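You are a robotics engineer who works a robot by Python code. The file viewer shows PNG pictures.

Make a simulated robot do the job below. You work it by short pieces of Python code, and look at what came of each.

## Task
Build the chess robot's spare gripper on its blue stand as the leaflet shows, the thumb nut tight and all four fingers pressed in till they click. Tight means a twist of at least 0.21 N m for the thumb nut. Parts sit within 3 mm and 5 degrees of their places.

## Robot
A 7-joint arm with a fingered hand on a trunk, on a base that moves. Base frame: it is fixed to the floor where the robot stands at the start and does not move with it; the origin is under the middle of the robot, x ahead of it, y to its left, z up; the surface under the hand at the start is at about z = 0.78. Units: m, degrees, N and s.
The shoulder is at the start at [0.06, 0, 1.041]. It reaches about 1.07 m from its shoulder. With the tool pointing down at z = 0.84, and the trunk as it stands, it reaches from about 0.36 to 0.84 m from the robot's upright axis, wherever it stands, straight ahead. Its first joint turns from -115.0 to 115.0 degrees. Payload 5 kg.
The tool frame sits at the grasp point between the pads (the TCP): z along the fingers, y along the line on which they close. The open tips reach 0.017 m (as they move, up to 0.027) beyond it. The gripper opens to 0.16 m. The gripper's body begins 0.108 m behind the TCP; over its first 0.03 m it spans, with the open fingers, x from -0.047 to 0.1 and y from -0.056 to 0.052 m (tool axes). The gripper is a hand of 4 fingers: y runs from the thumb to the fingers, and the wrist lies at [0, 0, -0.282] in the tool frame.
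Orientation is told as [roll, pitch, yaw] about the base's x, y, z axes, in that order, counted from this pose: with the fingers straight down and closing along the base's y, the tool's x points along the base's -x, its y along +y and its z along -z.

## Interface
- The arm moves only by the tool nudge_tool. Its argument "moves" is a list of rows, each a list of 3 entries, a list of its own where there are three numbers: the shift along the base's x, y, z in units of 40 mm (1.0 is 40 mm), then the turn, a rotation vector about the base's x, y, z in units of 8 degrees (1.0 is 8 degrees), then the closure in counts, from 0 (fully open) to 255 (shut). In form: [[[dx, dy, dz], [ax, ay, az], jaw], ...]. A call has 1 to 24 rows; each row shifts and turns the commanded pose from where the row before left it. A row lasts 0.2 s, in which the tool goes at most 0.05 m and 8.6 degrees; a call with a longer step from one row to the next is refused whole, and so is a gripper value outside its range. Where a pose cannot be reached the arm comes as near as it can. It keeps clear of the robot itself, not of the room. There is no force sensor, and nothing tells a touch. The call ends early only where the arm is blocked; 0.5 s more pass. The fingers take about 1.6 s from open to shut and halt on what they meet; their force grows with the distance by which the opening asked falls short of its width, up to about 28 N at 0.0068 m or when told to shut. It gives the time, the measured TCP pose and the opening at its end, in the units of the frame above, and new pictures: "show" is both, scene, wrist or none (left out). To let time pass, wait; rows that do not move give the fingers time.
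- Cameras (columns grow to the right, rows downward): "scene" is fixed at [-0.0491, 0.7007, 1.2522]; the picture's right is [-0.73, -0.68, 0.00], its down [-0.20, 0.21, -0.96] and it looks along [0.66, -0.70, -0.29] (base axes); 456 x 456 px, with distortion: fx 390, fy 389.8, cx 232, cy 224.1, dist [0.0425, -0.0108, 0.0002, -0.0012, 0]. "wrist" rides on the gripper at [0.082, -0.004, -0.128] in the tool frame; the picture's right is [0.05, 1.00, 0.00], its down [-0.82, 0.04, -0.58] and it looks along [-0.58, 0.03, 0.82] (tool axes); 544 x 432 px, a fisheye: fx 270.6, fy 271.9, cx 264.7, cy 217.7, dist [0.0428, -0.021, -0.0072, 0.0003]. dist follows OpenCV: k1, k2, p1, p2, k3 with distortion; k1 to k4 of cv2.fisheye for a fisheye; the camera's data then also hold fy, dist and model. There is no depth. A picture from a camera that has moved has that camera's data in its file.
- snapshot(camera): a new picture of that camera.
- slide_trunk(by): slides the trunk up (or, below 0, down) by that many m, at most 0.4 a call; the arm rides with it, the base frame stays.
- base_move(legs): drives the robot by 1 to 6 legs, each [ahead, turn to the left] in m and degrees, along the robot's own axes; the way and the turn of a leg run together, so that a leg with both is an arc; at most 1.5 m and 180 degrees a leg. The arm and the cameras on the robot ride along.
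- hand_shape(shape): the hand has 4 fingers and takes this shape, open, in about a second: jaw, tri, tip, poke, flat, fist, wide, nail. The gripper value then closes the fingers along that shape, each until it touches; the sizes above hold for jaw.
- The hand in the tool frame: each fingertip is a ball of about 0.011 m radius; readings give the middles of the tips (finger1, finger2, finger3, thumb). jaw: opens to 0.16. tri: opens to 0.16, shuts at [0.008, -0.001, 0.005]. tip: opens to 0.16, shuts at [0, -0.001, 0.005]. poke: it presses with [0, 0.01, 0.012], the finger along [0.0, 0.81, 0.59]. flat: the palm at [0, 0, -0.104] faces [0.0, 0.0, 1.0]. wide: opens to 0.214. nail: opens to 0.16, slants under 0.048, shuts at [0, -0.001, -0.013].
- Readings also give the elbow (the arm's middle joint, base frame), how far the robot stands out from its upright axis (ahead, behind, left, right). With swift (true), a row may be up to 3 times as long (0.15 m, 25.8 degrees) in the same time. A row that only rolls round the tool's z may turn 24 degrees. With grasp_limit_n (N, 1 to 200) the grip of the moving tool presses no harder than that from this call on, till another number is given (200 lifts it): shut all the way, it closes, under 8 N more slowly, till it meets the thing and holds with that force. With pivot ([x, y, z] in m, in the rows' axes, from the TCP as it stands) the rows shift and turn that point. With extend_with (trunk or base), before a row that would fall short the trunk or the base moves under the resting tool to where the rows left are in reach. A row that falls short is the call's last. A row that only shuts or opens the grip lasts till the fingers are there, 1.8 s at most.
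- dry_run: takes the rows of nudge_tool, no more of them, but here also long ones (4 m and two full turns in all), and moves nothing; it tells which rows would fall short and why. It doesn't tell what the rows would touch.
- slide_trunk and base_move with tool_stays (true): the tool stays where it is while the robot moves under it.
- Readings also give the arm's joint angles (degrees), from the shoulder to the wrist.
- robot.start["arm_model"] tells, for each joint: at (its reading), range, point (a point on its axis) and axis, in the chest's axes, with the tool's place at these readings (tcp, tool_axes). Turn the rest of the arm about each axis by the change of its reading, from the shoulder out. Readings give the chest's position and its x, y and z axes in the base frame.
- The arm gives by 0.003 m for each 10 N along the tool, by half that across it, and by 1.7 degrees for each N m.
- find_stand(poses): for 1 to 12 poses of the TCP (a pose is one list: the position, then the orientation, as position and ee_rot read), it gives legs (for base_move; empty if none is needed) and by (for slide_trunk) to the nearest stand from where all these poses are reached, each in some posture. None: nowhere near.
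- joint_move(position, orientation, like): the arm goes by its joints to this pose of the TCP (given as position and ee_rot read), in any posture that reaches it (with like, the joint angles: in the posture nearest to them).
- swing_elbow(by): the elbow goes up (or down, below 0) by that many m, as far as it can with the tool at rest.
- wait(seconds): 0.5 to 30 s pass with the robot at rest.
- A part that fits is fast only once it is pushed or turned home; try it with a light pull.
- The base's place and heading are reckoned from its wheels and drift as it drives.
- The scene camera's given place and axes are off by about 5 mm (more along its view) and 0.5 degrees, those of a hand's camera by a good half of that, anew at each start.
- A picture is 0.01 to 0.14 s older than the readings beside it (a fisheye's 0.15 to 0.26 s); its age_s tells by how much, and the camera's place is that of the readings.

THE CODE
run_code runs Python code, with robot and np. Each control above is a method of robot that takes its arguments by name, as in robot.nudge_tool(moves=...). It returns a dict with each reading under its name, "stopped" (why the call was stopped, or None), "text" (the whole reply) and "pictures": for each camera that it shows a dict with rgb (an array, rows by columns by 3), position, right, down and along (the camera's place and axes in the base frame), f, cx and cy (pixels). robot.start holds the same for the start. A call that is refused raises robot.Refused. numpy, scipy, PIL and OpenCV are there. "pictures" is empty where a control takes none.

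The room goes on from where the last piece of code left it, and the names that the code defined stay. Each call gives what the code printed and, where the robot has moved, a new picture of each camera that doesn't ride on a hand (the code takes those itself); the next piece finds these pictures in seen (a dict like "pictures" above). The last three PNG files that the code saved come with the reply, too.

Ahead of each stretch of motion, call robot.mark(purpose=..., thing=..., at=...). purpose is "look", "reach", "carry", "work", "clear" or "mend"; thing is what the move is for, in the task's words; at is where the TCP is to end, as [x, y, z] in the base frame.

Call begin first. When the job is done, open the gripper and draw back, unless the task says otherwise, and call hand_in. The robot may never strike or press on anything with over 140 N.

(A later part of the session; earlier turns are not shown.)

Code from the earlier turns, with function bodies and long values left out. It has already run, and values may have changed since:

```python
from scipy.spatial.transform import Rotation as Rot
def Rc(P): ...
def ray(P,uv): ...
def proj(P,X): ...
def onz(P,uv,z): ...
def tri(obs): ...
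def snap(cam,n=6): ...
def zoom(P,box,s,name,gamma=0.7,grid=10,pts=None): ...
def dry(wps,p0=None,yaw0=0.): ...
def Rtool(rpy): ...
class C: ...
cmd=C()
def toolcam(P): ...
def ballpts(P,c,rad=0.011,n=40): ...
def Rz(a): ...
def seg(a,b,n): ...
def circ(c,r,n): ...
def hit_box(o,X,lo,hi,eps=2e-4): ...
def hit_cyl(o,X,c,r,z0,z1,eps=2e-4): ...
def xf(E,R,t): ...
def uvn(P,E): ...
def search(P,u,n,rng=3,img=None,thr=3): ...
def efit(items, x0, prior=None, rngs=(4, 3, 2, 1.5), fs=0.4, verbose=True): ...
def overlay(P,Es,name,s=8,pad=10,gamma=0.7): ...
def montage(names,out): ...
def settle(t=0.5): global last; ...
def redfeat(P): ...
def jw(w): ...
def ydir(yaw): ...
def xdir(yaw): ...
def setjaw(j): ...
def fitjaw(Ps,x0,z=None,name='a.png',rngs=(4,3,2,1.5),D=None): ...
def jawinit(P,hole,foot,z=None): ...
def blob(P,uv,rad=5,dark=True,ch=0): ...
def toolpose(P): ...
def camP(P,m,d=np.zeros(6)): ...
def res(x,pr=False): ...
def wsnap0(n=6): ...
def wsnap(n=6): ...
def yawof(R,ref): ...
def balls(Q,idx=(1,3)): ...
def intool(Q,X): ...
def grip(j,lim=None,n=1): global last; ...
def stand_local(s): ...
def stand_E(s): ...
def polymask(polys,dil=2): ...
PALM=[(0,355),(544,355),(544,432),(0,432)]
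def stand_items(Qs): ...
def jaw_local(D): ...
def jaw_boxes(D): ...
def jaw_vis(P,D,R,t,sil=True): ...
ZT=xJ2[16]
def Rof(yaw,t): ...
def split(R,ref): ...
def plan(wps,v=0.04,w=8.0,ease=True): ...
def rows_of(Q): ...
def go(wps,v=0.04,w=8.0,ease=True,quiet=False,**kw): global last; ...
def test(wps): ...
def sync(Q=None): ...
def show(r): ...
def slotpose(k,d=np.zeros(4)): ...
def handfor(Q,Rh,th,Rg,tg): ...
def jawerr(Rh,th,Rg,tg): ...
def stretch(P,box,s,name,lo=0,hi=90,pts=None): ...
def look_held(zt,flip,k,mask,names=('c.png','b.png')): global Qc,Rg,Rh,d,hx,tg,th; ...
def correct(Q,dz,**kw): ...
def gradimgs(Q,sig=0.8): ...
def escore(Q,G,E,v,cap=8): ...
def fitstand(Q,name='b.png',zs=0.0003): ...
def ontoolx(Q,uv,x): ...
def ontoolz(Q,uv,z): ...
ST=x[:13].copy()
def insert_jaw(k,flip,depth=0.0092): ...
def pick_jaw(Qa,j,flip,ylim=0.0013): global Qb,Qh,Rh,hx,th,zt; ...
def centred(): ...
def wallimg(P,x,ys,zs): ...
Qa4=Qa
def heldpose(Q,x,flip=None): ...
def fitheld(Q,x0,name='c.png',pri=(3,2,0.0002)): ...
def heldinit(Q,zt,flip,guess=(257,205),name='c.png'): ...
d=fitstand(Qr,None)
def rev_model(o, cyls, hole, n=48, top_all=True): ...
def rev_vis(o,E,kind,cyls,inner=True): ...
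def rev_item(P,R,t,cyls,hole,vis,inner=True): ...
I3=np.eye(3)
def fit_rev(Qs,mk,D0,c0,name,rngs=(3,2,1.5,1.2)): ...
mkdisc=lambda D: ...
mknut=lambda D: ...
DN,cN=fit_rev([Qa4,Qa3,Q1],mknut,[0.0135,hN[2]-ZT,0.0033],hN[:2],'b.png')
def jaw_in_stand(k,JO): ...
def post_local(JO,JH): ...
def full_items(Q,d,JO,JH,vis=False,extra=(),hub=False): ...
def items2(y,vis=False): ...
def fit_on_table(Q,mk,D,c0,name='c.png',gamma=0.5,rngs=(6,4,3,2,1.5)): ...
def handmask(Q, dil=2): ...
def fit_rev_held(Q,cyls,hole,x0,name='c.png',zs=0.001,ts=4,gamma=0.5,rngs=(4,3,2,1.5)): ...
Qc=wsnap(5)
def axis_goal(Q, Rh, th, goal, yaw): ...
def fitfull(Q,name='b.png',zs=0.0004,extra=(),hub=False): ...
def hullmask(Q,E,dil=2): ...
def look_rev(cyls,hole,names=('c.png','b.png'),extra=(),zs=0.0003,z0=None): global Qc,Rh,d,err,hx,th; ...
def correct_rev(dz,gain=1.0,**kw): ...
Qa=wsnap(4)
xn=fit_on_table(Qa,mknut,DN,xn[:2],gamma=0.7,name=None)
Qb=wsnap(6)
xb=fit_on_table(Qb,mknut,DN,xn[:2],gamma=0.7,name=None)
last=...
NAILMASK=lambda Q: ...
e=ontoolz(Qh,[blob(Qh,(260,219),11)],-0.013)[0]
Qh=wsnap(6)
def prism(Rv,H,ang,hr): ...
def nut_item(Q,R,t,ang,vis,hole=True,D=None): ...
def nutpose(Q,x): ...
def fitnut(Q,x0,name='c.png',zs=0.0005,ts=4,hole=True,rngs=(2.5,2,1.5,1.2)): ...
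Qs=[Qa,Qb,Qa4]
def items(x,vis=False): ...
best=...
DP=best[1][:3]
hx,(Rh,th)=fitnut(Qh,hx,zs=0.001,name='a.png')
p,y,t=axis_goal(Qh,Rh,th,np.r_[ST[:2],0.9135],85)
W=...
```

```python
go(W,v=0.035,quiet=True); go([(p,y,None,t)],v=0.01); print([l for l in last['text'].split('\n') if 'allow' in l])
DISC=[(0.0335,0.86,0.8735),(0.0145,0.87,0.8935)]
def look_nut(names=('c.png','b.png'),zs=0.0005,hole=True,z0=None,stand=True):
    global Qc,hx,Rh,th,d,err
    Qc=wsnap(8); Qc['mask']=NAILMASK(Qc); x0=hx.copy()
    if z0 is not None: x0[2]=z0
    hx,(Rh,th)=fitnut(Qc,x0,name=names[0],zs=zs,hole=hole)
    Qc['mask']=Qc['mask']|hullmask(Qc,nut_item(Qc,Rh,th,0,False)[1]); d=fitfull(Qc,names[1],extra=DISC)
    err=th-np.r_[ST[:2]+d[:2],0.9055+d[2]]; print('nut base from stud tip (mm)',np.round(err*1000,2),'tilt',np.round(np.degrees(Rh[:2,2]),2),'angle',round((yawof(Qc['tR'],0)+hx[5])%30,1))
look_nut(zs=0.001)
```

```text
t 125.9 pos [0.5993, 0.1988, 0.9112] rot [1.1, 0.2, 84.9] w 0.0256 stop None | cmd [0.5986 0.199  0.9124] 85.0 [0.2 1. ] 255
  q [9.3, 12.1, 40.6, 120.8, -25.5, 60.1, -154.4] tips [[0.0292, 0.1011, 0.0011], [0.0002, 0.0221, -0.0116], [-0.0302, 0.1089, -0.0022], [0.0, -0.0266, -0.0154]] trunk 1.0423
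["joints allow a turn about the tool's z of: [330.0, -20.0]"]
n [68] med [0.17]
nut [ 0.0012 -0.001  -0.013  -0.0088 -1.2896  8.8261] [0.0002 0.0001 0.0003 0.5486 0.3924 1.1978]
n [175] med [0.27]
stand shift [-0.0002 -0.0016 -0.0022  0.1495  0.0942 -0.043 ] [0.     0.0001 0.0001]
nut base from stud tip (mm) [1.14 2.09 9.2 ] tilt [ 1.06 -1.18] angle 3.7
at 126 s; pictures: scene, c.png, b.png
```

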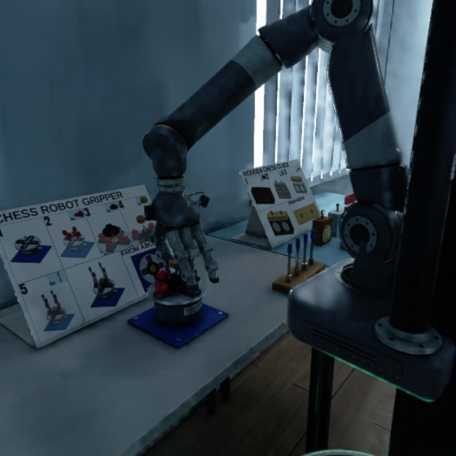

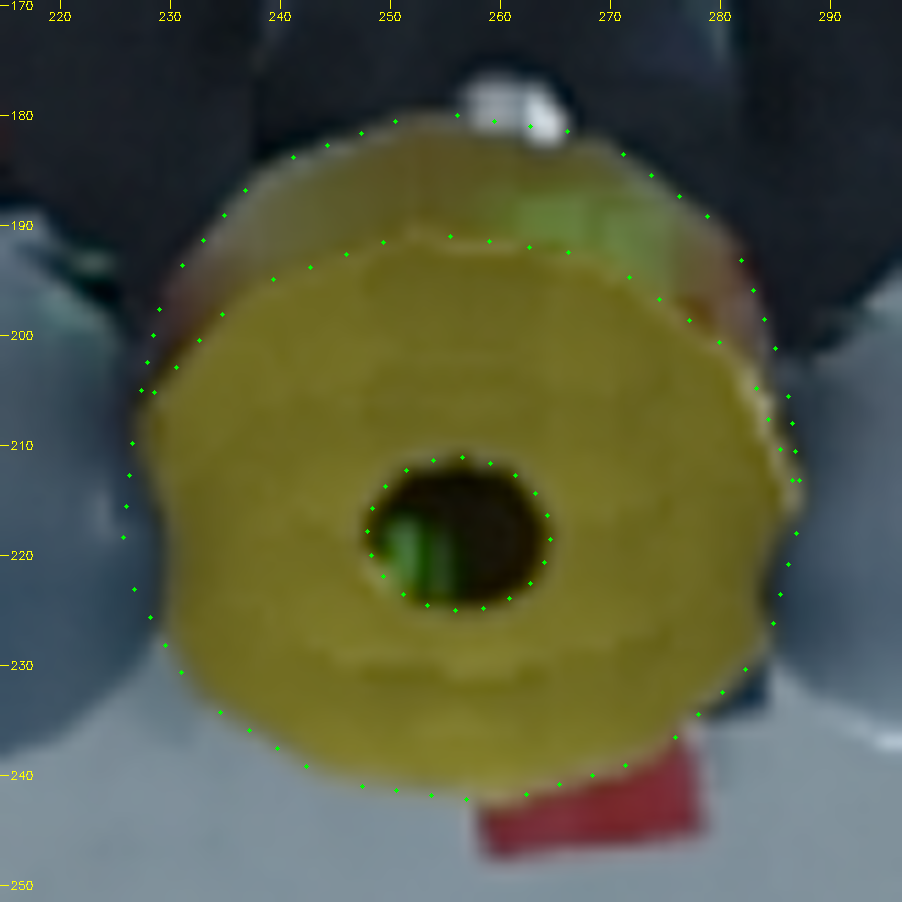

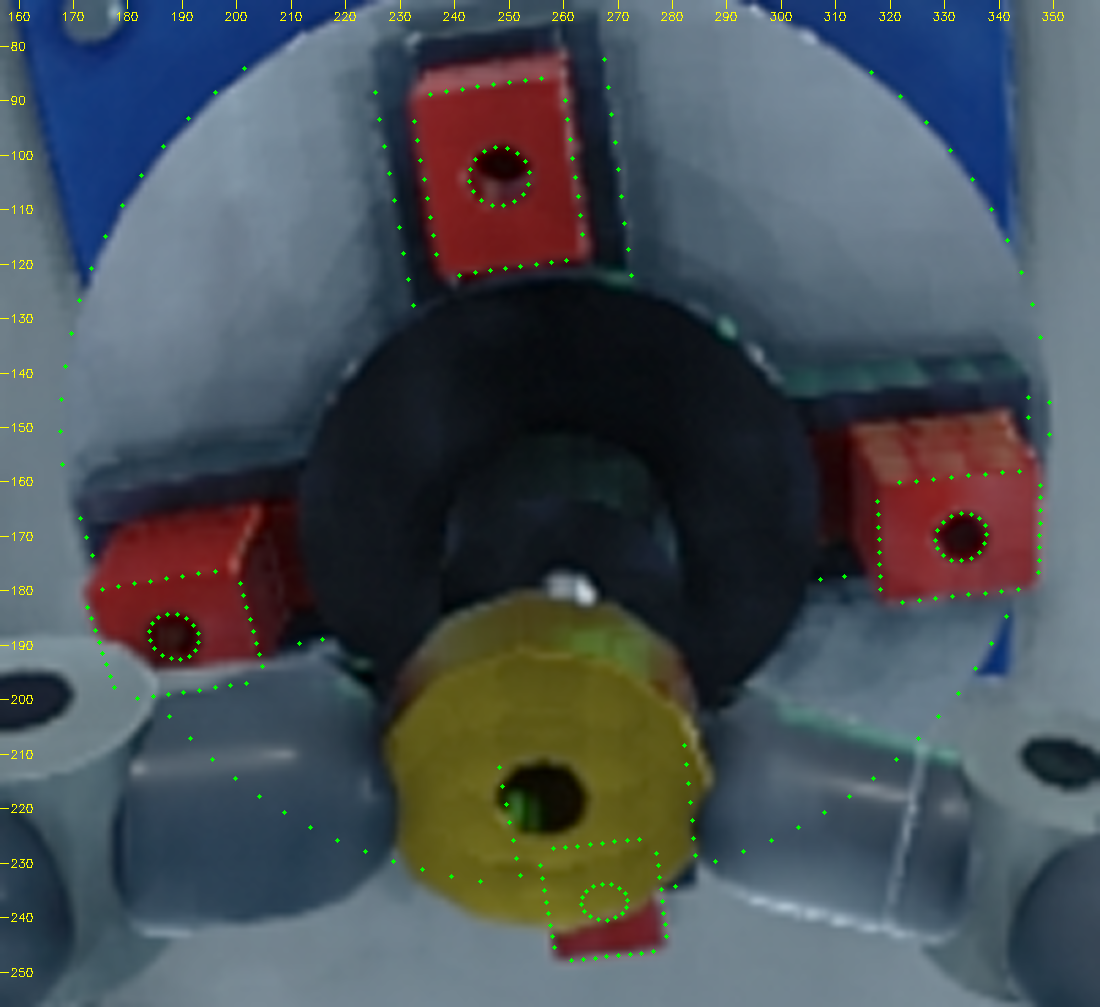

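```python
def correct_nut(dz,gain=1.0,**kw):
    sync(Qc); goal=np.r_[ST[:2]+d[:2],0.9055+d[2]+dz]; goal[:2]=th[:2]+gain*(goal[:2]-th[:2])
    off=Qc['tR'].T@(th-Qc['tp']); p=goal-Rof(cmd.yaw,[0,0])@off; return go([(p,None,None,[0,0])],**kw)
correct_nut(0.0022,v=0.003,w=1.5)
look_nut(z0=-0.0131)
```

```text
sync [ 1.   0.  -0.8] -0.09 [-0.32  0.22]
t 127.2 pos [0.5978, 0.1983, 0.9046] rot [0.0, -0.2, 85.0] w 0.0254 stop None | cmd [0.5984 0.1969 0.9046] 84.9 [0. 0.] 255
  q [9.5, 11.6, 40.6, 122.5, -25.0, 57.2, -153.4] tips [[0.0292, 0.1011, 0.0011], [0.0002, 0.0221, -0.0116], [-0.0302, 0.1089, -0.0022], [0.0, -0.0266, -0.0154]] trunk 1.0423
n [69] med [0.27]
nut [ 0.001  -0.0012 -0.0131 -0.4653 -0.6235  8.2735] [0.0002 0.0001 0.0003 0.5773 0.4485 1.2808]
n [175] med [0.26]
stand shift [ 0.     -0.0007  0.0002  0.2103  0.1688  0.2159] [0.     0.0001 0.0001]
nut base from stud tip (mm) [-0.8   0.36  0.21] tilt [ 0.43 -0.8 ] angle 3.3
at 127 s; pictures: scene, c.png, b.png
```

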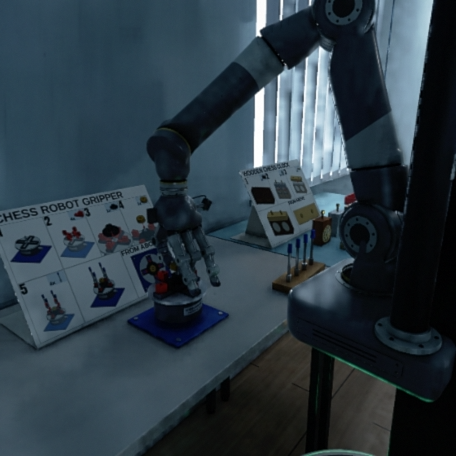

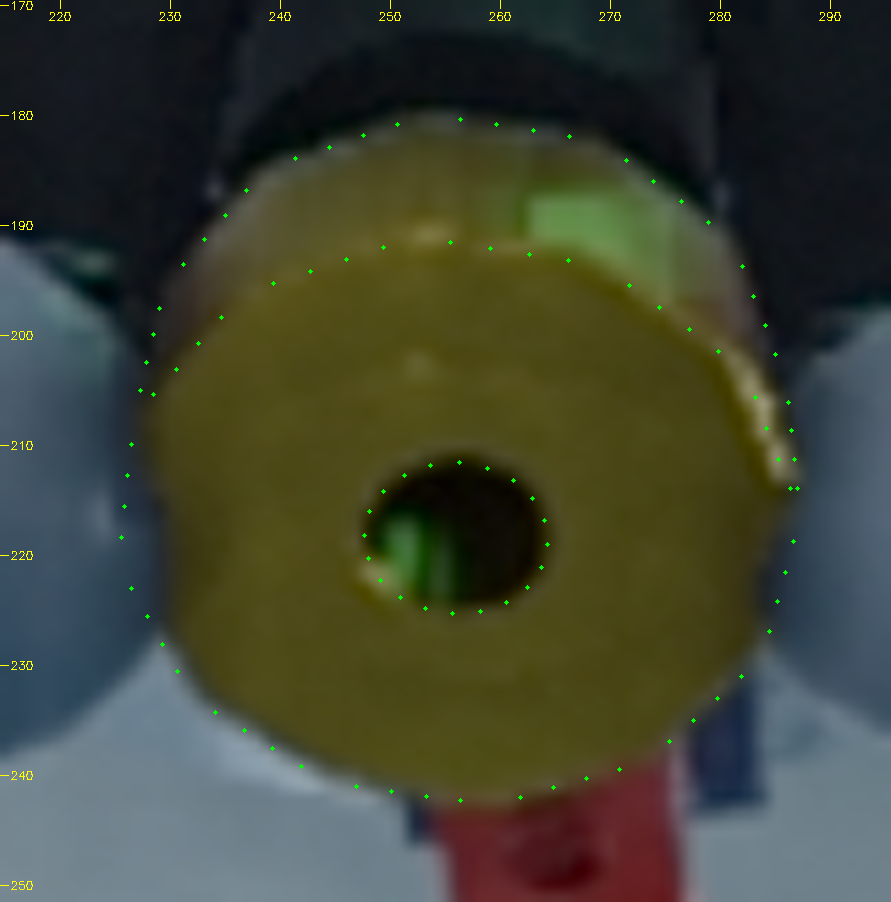

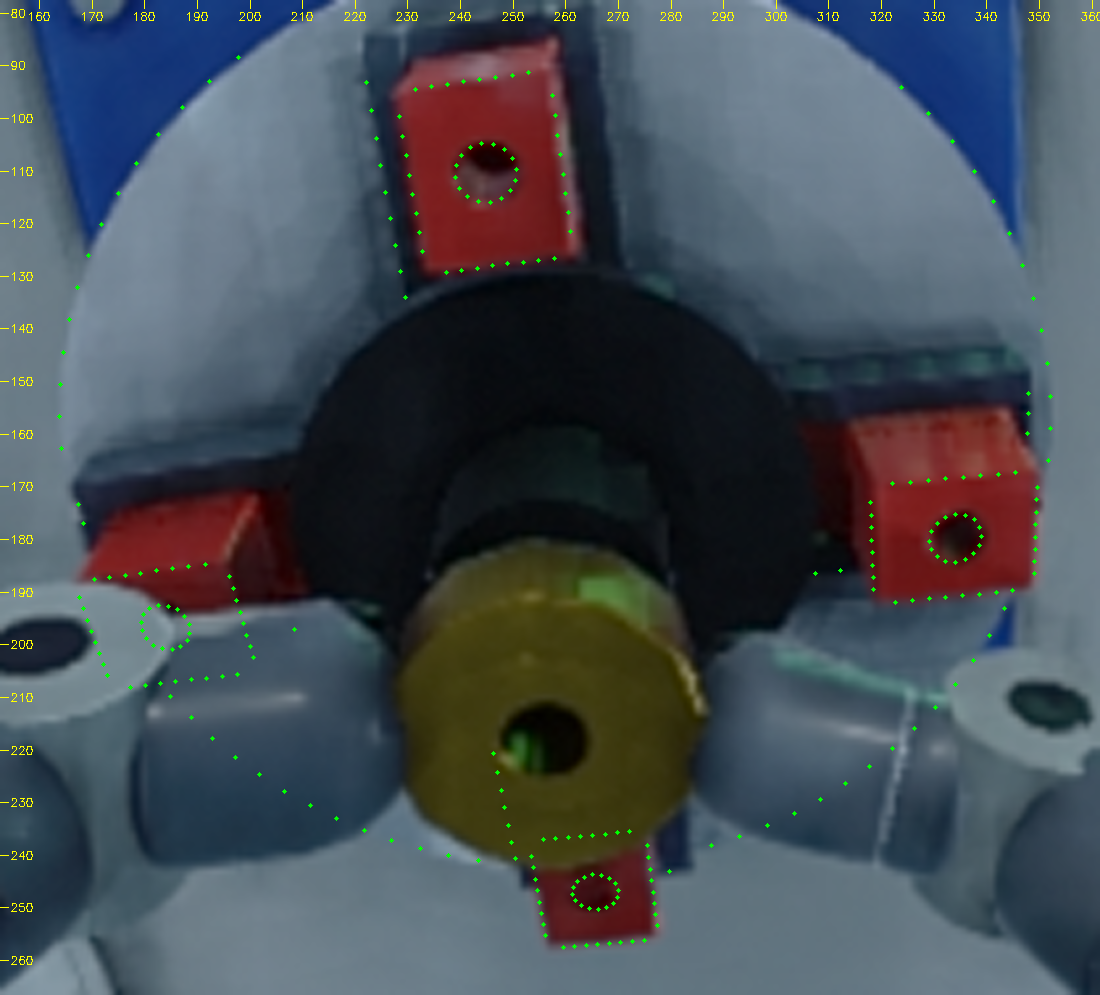

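```python
p=cmd.p.copy(); mv=-np.r_[err[:2],0]
go([(p+mv,None,None)],quiet=True)
go([(p+mv+[0,0,-0.003],None,None)],v=0.0015,ease=False)
look_nut(z0=-0.0131,zs=0.001)
```

```text
t 128.5 pos [0.5974, 0.198, 0.9024] rot [0.0, -0.2, 85.0] w 0.0254 stop None | cmd [0.5992 0.1966 0.9016] 84.9 [0. 0.] 255
  q [9.3, 12.0, 40.5, 122.5, -25.2, 56.8, -153.0] tips [[0.0292, 0.1011, 0.0011], [0.0002, 0.0221, -0.0116], [-0.0302, 0.1089, -0.0022], [0.0, -0.0266, -0.0154]] trunk 1.0423
n [69] med [0.15]
nut [ 0.0013 -0.001  -0.0129  0.5014 -3.7962  7.1489] [0.0002 0.0001 0.0003 0.527  0.3722 1.1413]
n [176] med [0.27]
stand shift [-0.0005 -0.0004 -0.      0.1919  0.2465  0.1756] [0.     0.0001 0.0001]
nut base from stud tip (mm) [ 0.24  0.44 -1.93] tilt [-0.85 -3.98] angle 2.1
at 128 s; pictures: scene, c.png, b.png
```

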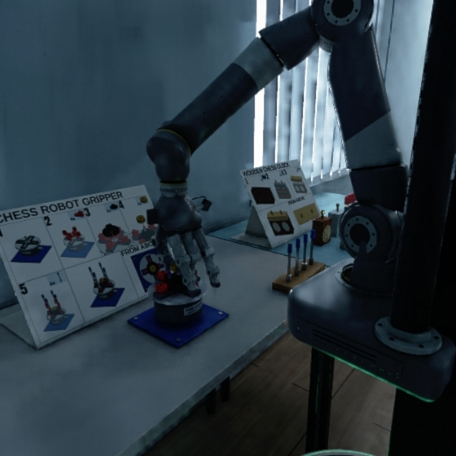

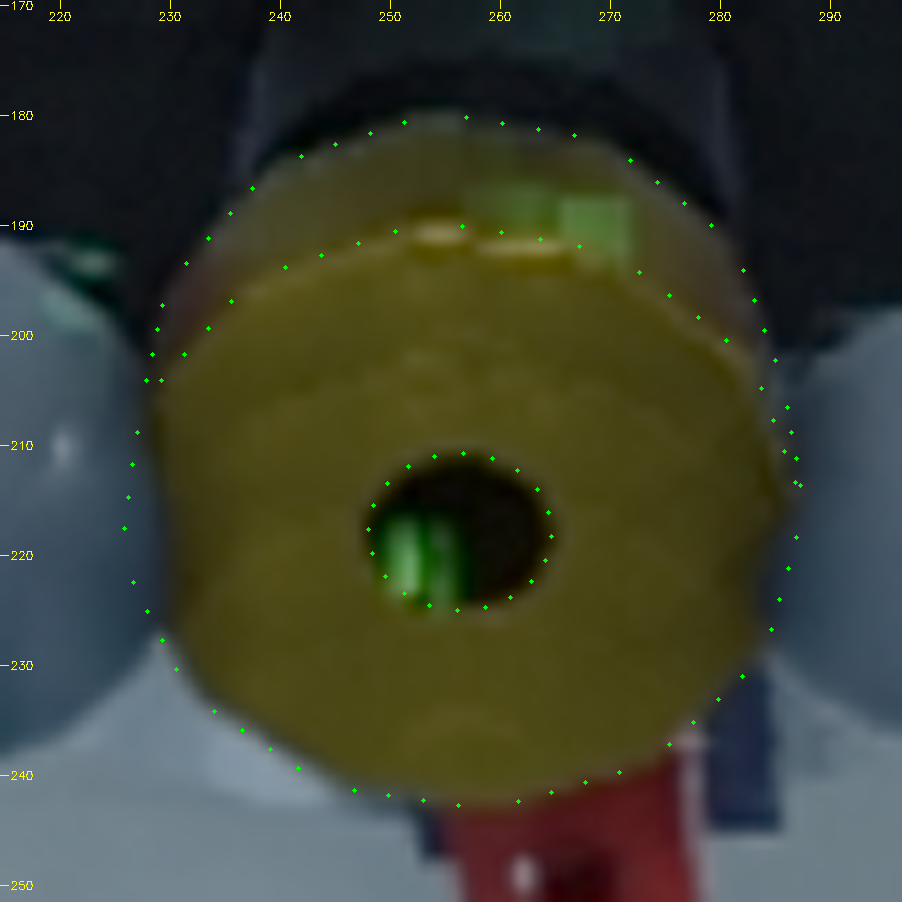

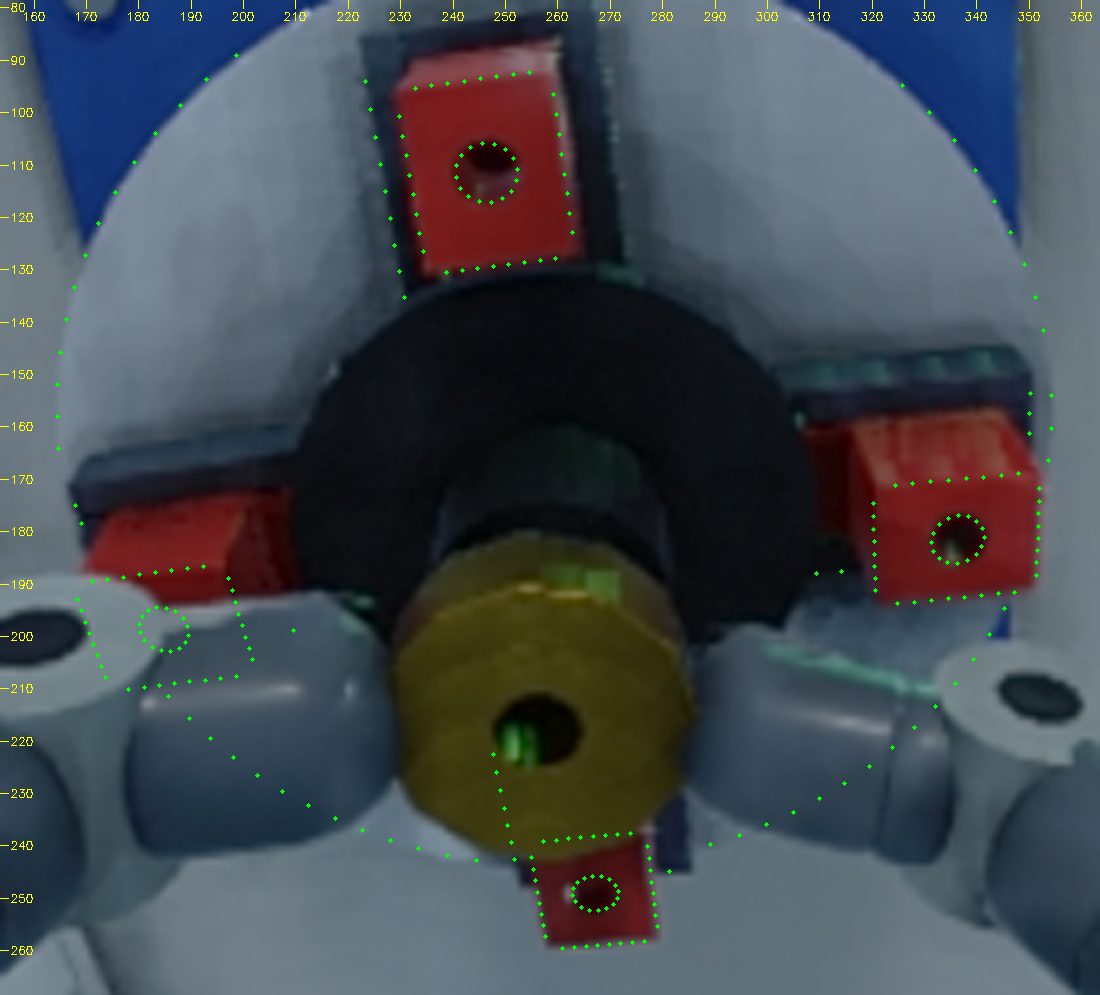

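```python
robot.mark(purpose='work',thing='thumb nut',at=[0.5996,0.1974,0.892])
def screw(dy,dz,off,shift=(0,0),w=8.3,**kw):
    off=np.r_[off[:2],0]; c=cmd.p+Rof(cmd.yaw,[0,0])@off; n=max(2,int(abs(dy)/10)); y0=cmd.yaw; W=[]
    for f in np.arange(1,n+1)/n:
        W.append((c+np.r_[np.array(shift)*min(1,f*abs(dy)/30),dz*f]-Rof(y0+dy*f,[0,0])@off,y0+dy*f,None))
    return go(W,w=w,ease=False,**kw)
off=np.array([0.0012,-0.001])
screw(-90,-0.0012,off,shift=(-0.0002,-0.0004),grasp_limit_n=7)
look_nut(z0=-0.0131,zs=0.001)
```

```text
t 131.0 pos [0.601, 0.1964, 0.8998] rot [-0.2, -0.2, -5.3] w 0.0246 stop None | cmd [0.6012 0.1958 0.9004] -5.1 [0. 0.] 255
  q [-2.2, 10.8, 27.8, 122.2, -22.0, 56.4, -65.4] tips [[0.0298, 0.0961, 0.0054], [0.0002, 0.0221, -0.0116], [-0.0303, 0.1071, -0.0011], [0.0001, -0.026, -0.0141]] trunk 1.0423
n [66] med [0.18]
nut [ 0.0004 -0.0005 -0.0129 -0.2962  1.1023 10.3147] [0.0002 0.0001 0.0003 0.6112 0.4784 1.2657]
n [111] med [0.35]
stand shift [-0.0004 -0.0045  0.0001  0.1118  0.1629  0.1767] [0.0001 0.     0.0002]
nut base from stud tip (mm) [ 0.8   2.89 -4.58] tilt [ 0.95 -0.24] angle 4.9
at 131 s; pictures: scene, c.png, b.png
```

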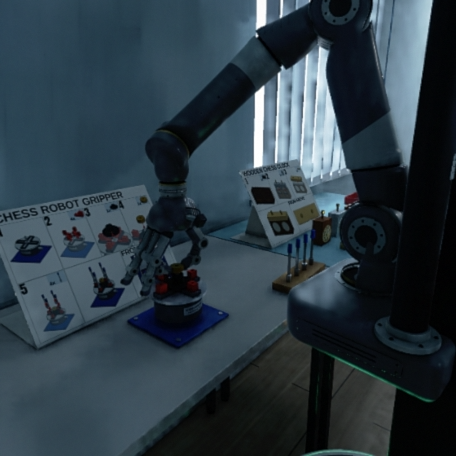

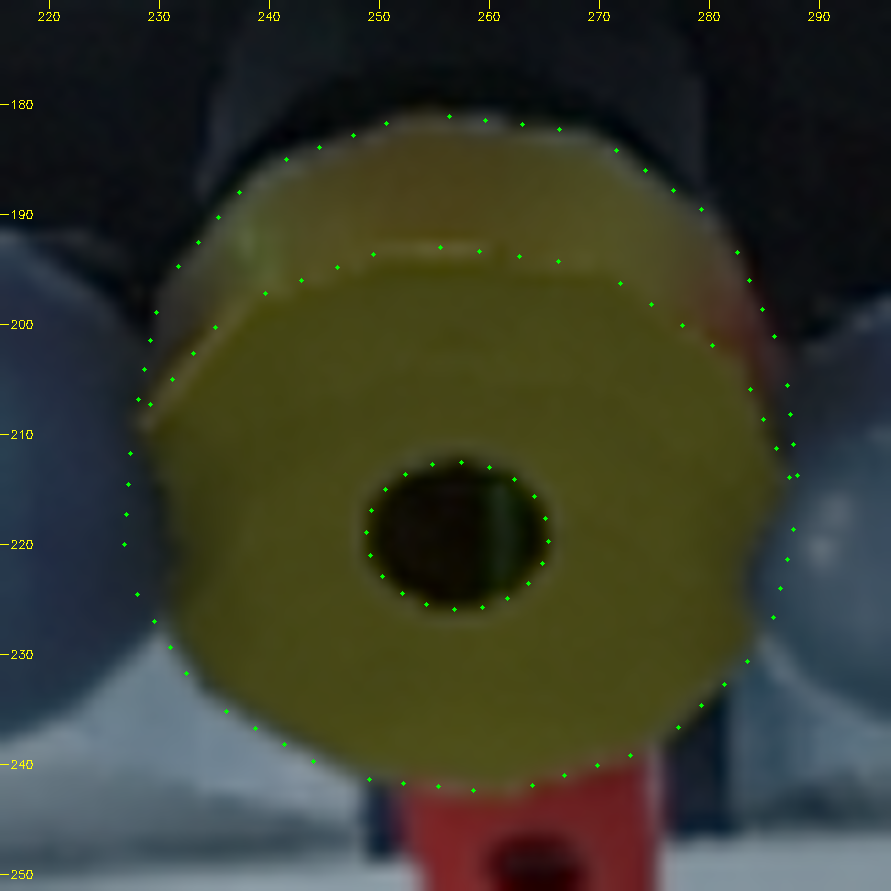

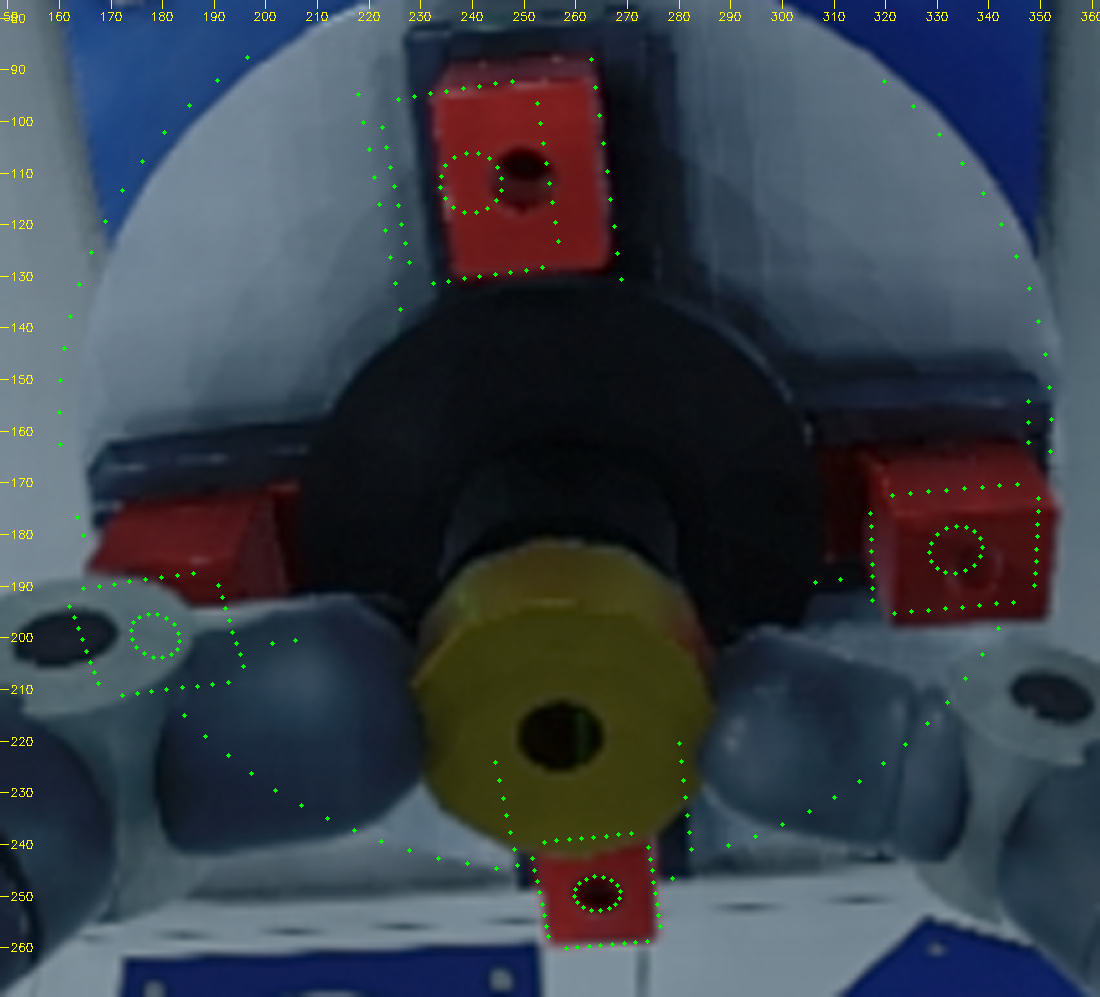

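```python
settle(); look_nut(z0=-0.0131,zs=0.001)
```

```text
t 131.5 pos [0.6009, 0.1964, 0.8998] rot [-0.1, -0.2, -5.3] w 0.0246 stop None | cmd [0.6012 0.1958 0.9004] -5.1 [0. 0.] 255
  q [-2.1, 10.8, 27.8, 122.2, -22.0, 56.4, -65.5] tips [[0.0298, 0.0961, 0.0054], [0.0002, 0.0221, -0.0116], [-0.0303, 0.1071, -0.0011], [0.0001, -0.026, -0.0141]] trunk 1.0423
n [66] med [0.14]
nut [ 0.0006 -0.0006 -0.0129 -0.9169  0.7055 10.5006] [0.0002 0.0001 0.0003 0.5424 0.4243 1.1948]
n [183] med [0.25]
stand shift [-0.0001 -0.0018 -0.0004  0.092   0.2958 -0.0637] [0.0001 0.     0.0001]
nut base from stud tip (mm) [ 0.36  0.29 -4.01] tilt [ 0.5  -0.85] angle 5.1
at 131 s; pictures: scene, c.png, b.png
```

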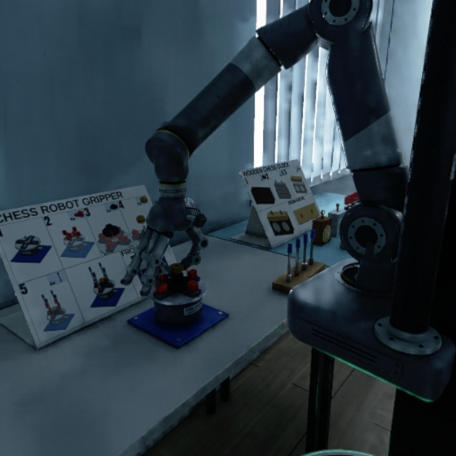

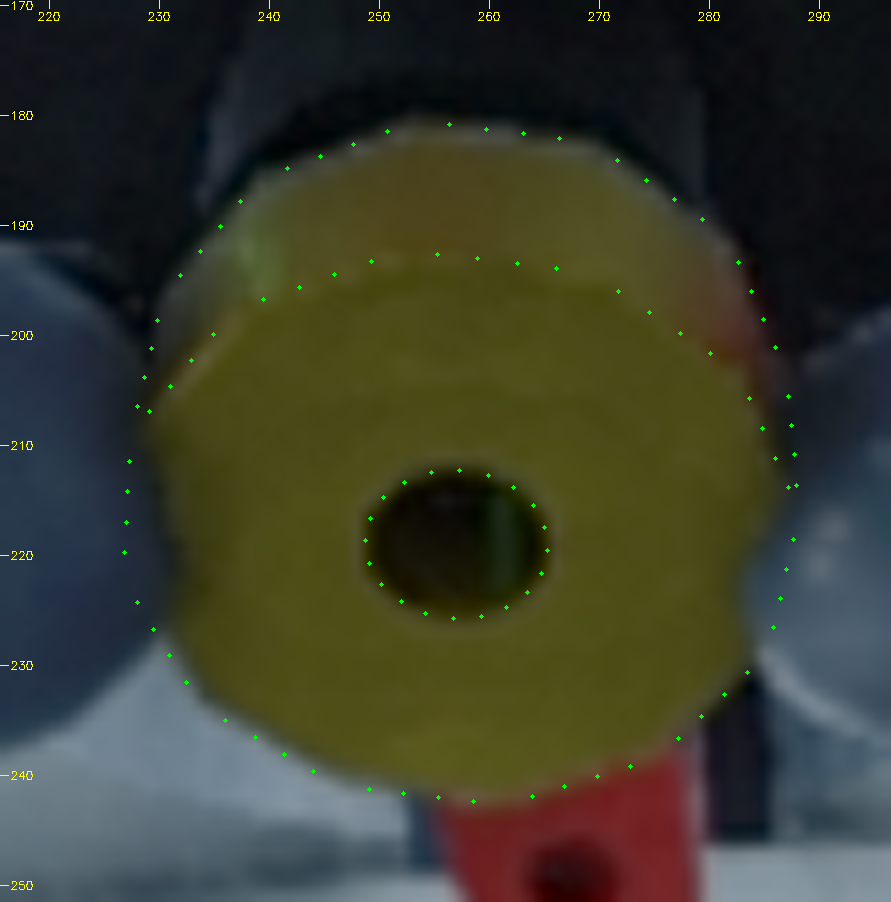

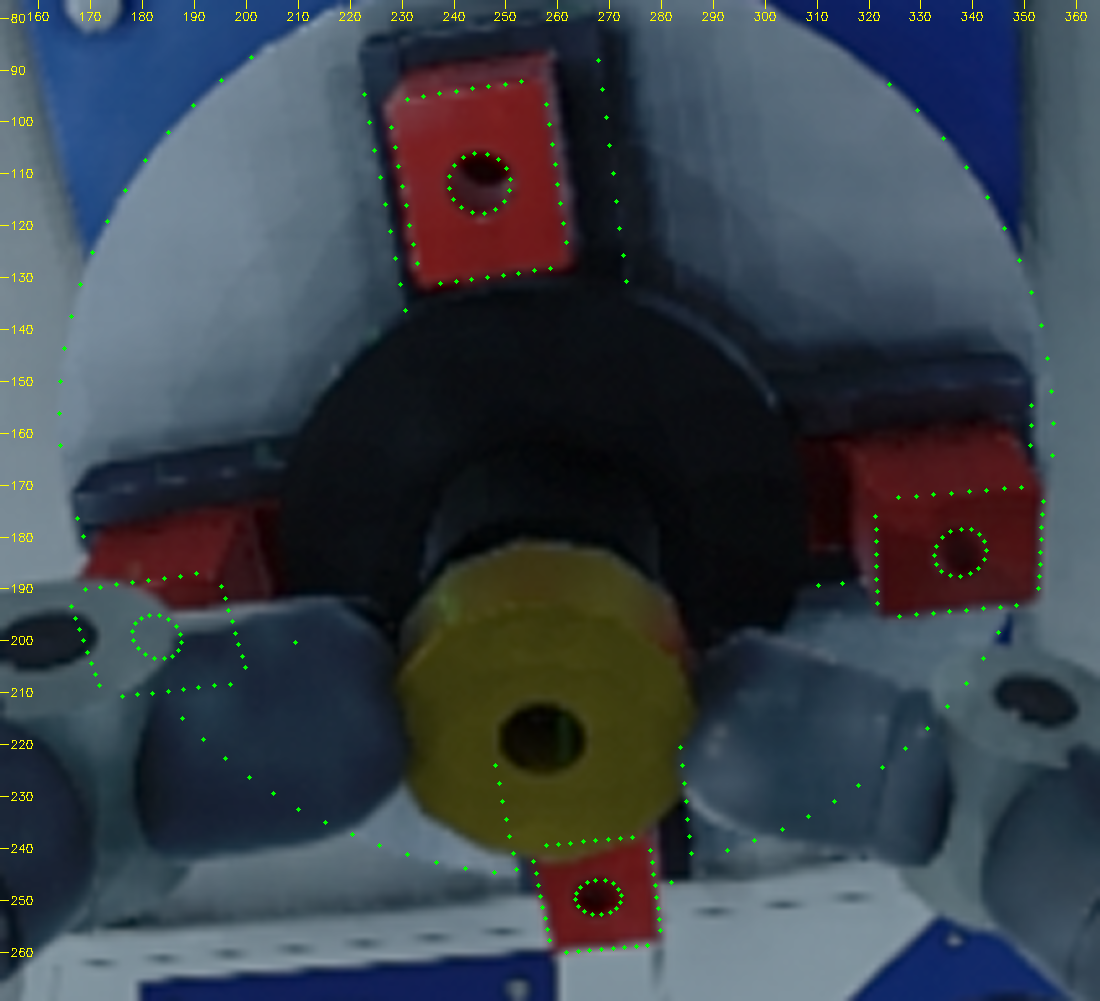

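```python
off=hx[:2].copy()
screw(-110,-0.0018,off,quiet=True); settle(); look_nut(z0=-0.013,zs=0.001,names=(None,'b.png'))
```

```text
t 135.1 pos [0.6003, 0.195, 0.9001] rot [-0.1, -0.2, -115.0] w 0.0251 stop None | cmd [0.6009 0.1944 0.8986] -115.1 [0. 0.] 255
  q [-14.1, 10.0, 14.4, 122.4, -18.3, 56.3, 40.5] tips [[0.0298, 0.0961, 0.0054], [0.0002, 0.0221, -0.0116], [-0.0303, 0.1071, -0.0011], [0.0001, -0.026, -0.0141]] trunk 1.0423
n [66] med [0.21]
nut [ 0.0001 -0.0011 -0.0125 -1.9905  2.3227 11.3567] [0.0002 0.0001 0.0003 0.5782 0.4268 1.3268]
n [169] med [0.23]
stand shift [ 0.0006 -0.0009  0.0006 -0.1025 -0.0285  0.3366] [0.     0.0001 0.0001]
nut base from stud tip (mm) [-0.36 -0.51 -5.12] tilt [-2.58 -1.15] angle 16.4
at 135 s; pictures: scene, b.png
```

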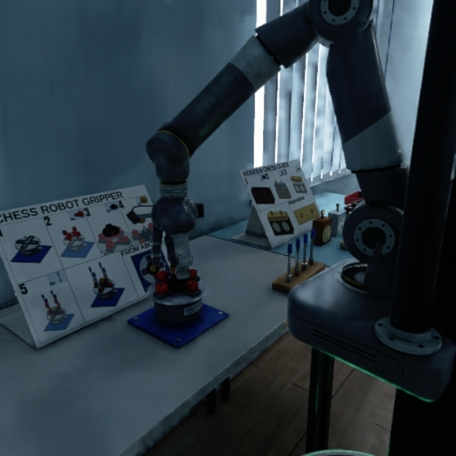

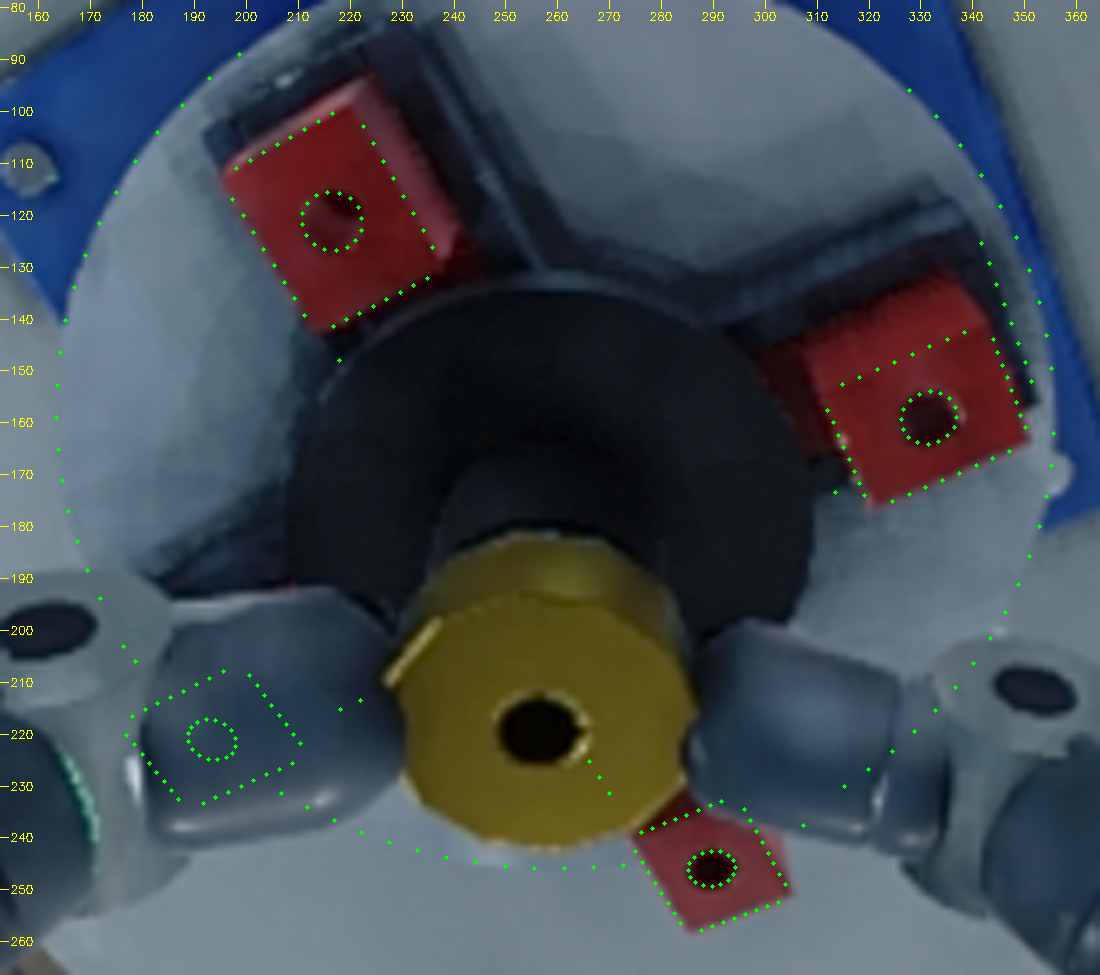

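```python
off=hx[:2].copy()
screw(-125,-0.0008,off,shift=(0.0002,0.0004),quiet=True); settle(); look_nut(z0=-0.013,zs=0.001,names=(None,'b.png')); print([l for l in last['text'].split('\n') if 'allow' in l])
Sx=snap('scene',10); zoom(Sx,(145,240,215,305),14,'a.png')
```

```text
t 139.1 pos [0.598, 0.1966, 0.9004] rot [-0.3, -0.1, 119.8] w 0.0247 stop None | cmd [0.5992 0.195  0.8978] -240.1 [0. 0.] 255
  q [-27.4, 9.4, 0.5, 122.9, -14.7, 55.3, 163.4] tips [[0.0298, 0.0961, 0.0054], [0.0002, 0.0221, -0.0116], [-0.0305, 0.104, 0.0006], [0.0001, -0.026, -0.0141]] trunk 1.0423
n [65] med [0.18]
nut [ 0.0002 -0.0007 -0.0132 -0.1231  0.758  11.631 ] [0.0002 0.0001 0.0003 0.6018 0.4367 1.2801]
n [179] med [0.27]
stand shift [-0.0004 -0.0009  0.0005  0.0905  0.2498  0.0495] [0.     0.0001 0.0001]
nut base from stud tip (mm) [-0.43  0.61 -4.79] tilt [-0.49  0.54] angle 11.3
[]
at 139 s; pictures: scene, b.png, a.png
```

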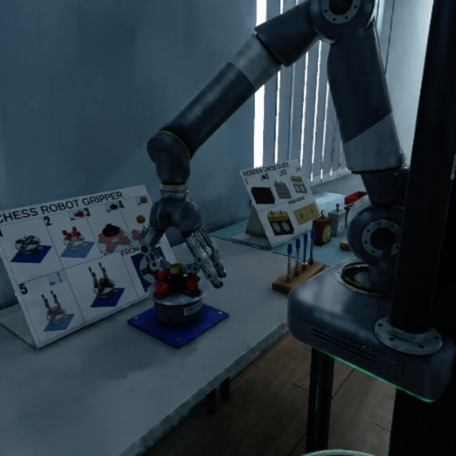

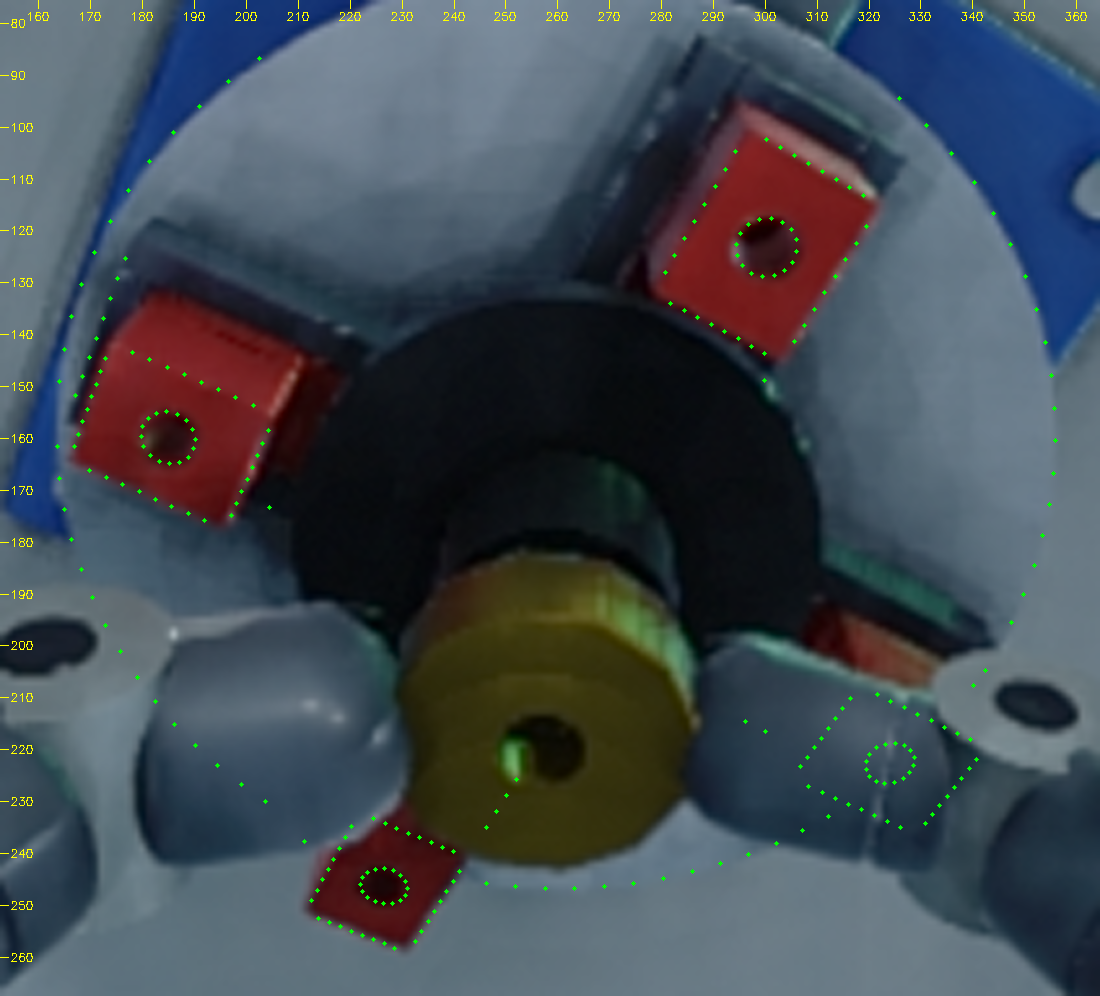

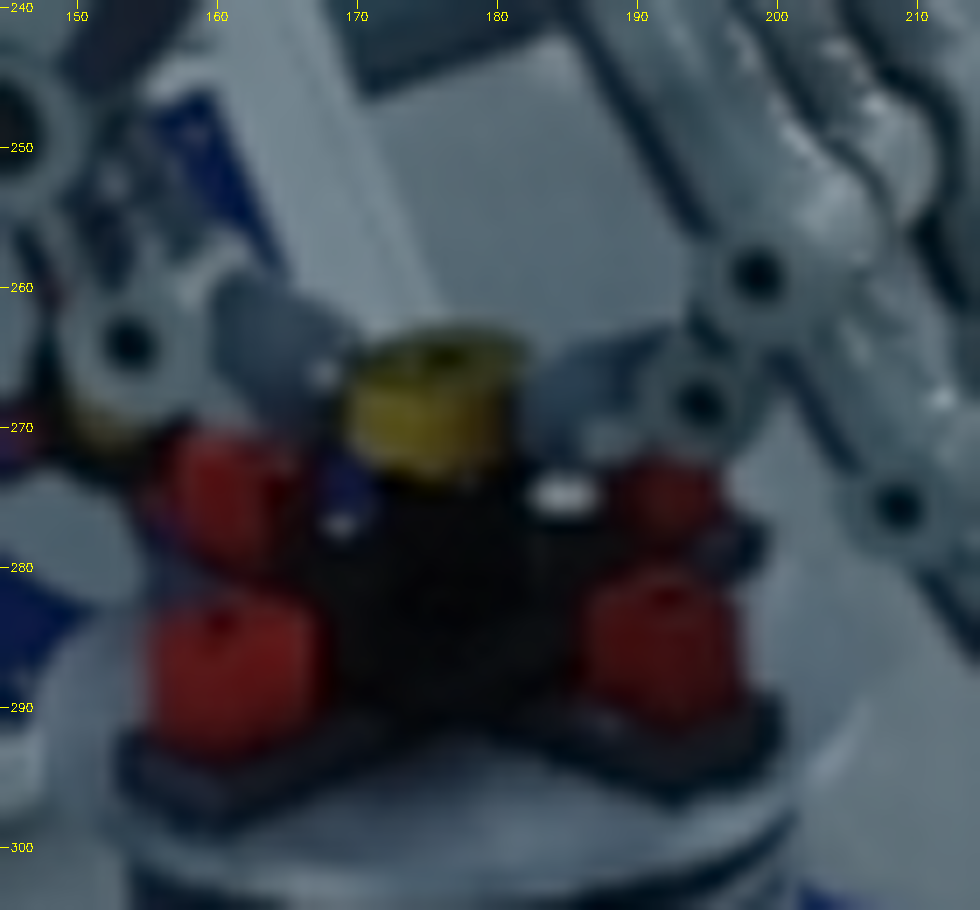

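```python
sync(Qc); cS=np.r_[ST[:2]+d[:2]]; print(cS)
go([(cmd.p+[0,0,0.002],None,jw(0.046))],quiet=True); grip(jw(0.046))
go([(np.r_[cS,0.9145],None,None,[0,0])],v=0.008,quiet=True)
last=robot.hand_shape(shape='tip'); cmd.j=0
def roll(dy,j,step=23.5,pre=(),post=(),**kw):
    global last
    n=int(np.ceil(abs(dy)/step+0.5)); wt=np.ones(n); wt[-1]=0.5; a=dy*wt/wt.sum()
    ax=-Rof(cmd.yaw,cmd.t)[:,2]
    rows=list(pre)+[[[0,0,0],[float(k) for k in ax*b/8],int(j)] for b in a]+list(post)
    last=robot.nudge_tool(moves=rows,**kw); cmd.yaw+=dy; cmd.j=int(j)
    if last['stopped']: print('STOPPED',last['text']); raise RuntimeError('stopped')
    return last
roll(85-cmd.yaw,jw(0.046),grasp_limit_n=12); settle()
def look_fixed_nut(name='c.png',zg=0.913,hole=False):
    # the nut is on the stud: only its height and angle are free
    global Qc,d,nz,na
    Qc=wsnap(8); Qc['mask']=handmask(Qc); m0=Qc['mask'].copy(); cy=DISC+[(0.0175,0.892,zg+0.002)]
    d=fitfull(Qc,None,extra=cy); c=np.r_[ST[:2]+d[:2],d[2]]; G=gradimgs(Qc,0.6); best=(-1,)
    Rs=Rot.from_rotvec(np.radians([d[4],d[5],0])).as_matrix()
    for z in np.arange(zg-0.004,zg+0.0031,0.0005):
        for a in np.arange(0,30,3.):
            t=c+[0,0,z-DP[1]]; s=escore(Qc,G,nut_item(Qc,Rs,t,a,False,hole)[1],nut_item(Qc,Rs,t,a,True,hole),cap=30)
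            if s>best[0]: best=(s,z,a)
    items=lambda x,vis=False:[nut_item(Qc,Rs,c+[x[2],x[3],x[0]-DP[1]],x[1],vis,hole)]
    x,sd=efit(items,[best[1],best[2],0,0],prior=lambda x:x[2:]/0.00012,rngs=(2,1.5,1.2),verbose=False); nz,na=x[0],x[1]%30
    if name: overlay(Qc,[items(x)[0][1][items(x,True)[0]]],name,s=10,pad=18,gamma=0.6)
    print('nut top z %.4f (seated 0.9048) angle %.1f +-%.1f'%(nz,na,sd[1]),'offset',np.round(x[2:]*1000,2),'| nut top in tool',np.round(intool(Qc,c+[0,0,nz])*1000,1))
look_fixed_nut(hole=True); zoom(Qc,(150,70,370,270),5,'b.png',pts=balls(Qc))
```

```text
sync [-1.2  2.1  2.3] -0.19 [ 0.18 -0.22]
[0.5992 0.1965]
t 140.4 pos [0.5983, 0.1962, 0.9024] rot [-0.4, -0.2, 119.8] w 0.0475 stop None | cmd [0.598  0.1971 0.9021] -240.3 [ 0.2 -0.2] 182
  q [-27.3, 9.3, 0.5, 122.7, -14.8, 55.7, 163.0] tips [[0.0299, 0.1225, -0.0112], [0.0, 0.0327, -0.0124], [-0.0303, 0.1229, -0.0125], [-0.0007, -0.0361, -0.0139]] trunk 1.0423
t 146.3 pos [0.6004, 0.1951, 0.9142] rot [0.1, -0.1, 85.1] w 0.0458 stop None | cmd [0.5992 0.1965 0.9145] 85.0 [0. 0.] 182
  q [5.3, 10.1, 35.2, 121.6, -23.0, 58.9, -156.8] tips [[0.03, 0.1256, -0.0154], [0.0001, 0.0333, 0.0061], [-0.0306, 0.1257, -0.0153], [0.0002, -0.036, 0.0043]] trunk 1.0407
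n [194] med [0.27]
stand shift [-0.0001 -0.0014  0.0008 -0.057   0.302   0.0966] [0.     0.0001 0.0001]
nut top z 0.9138 (seated 0.9048) angle 11.3 +-1.1 offset [-0.16  0.17] | nut top in tool [-1.6  0.9  0.2]
at 146 s; pictures: scene, c.png, b.png
```

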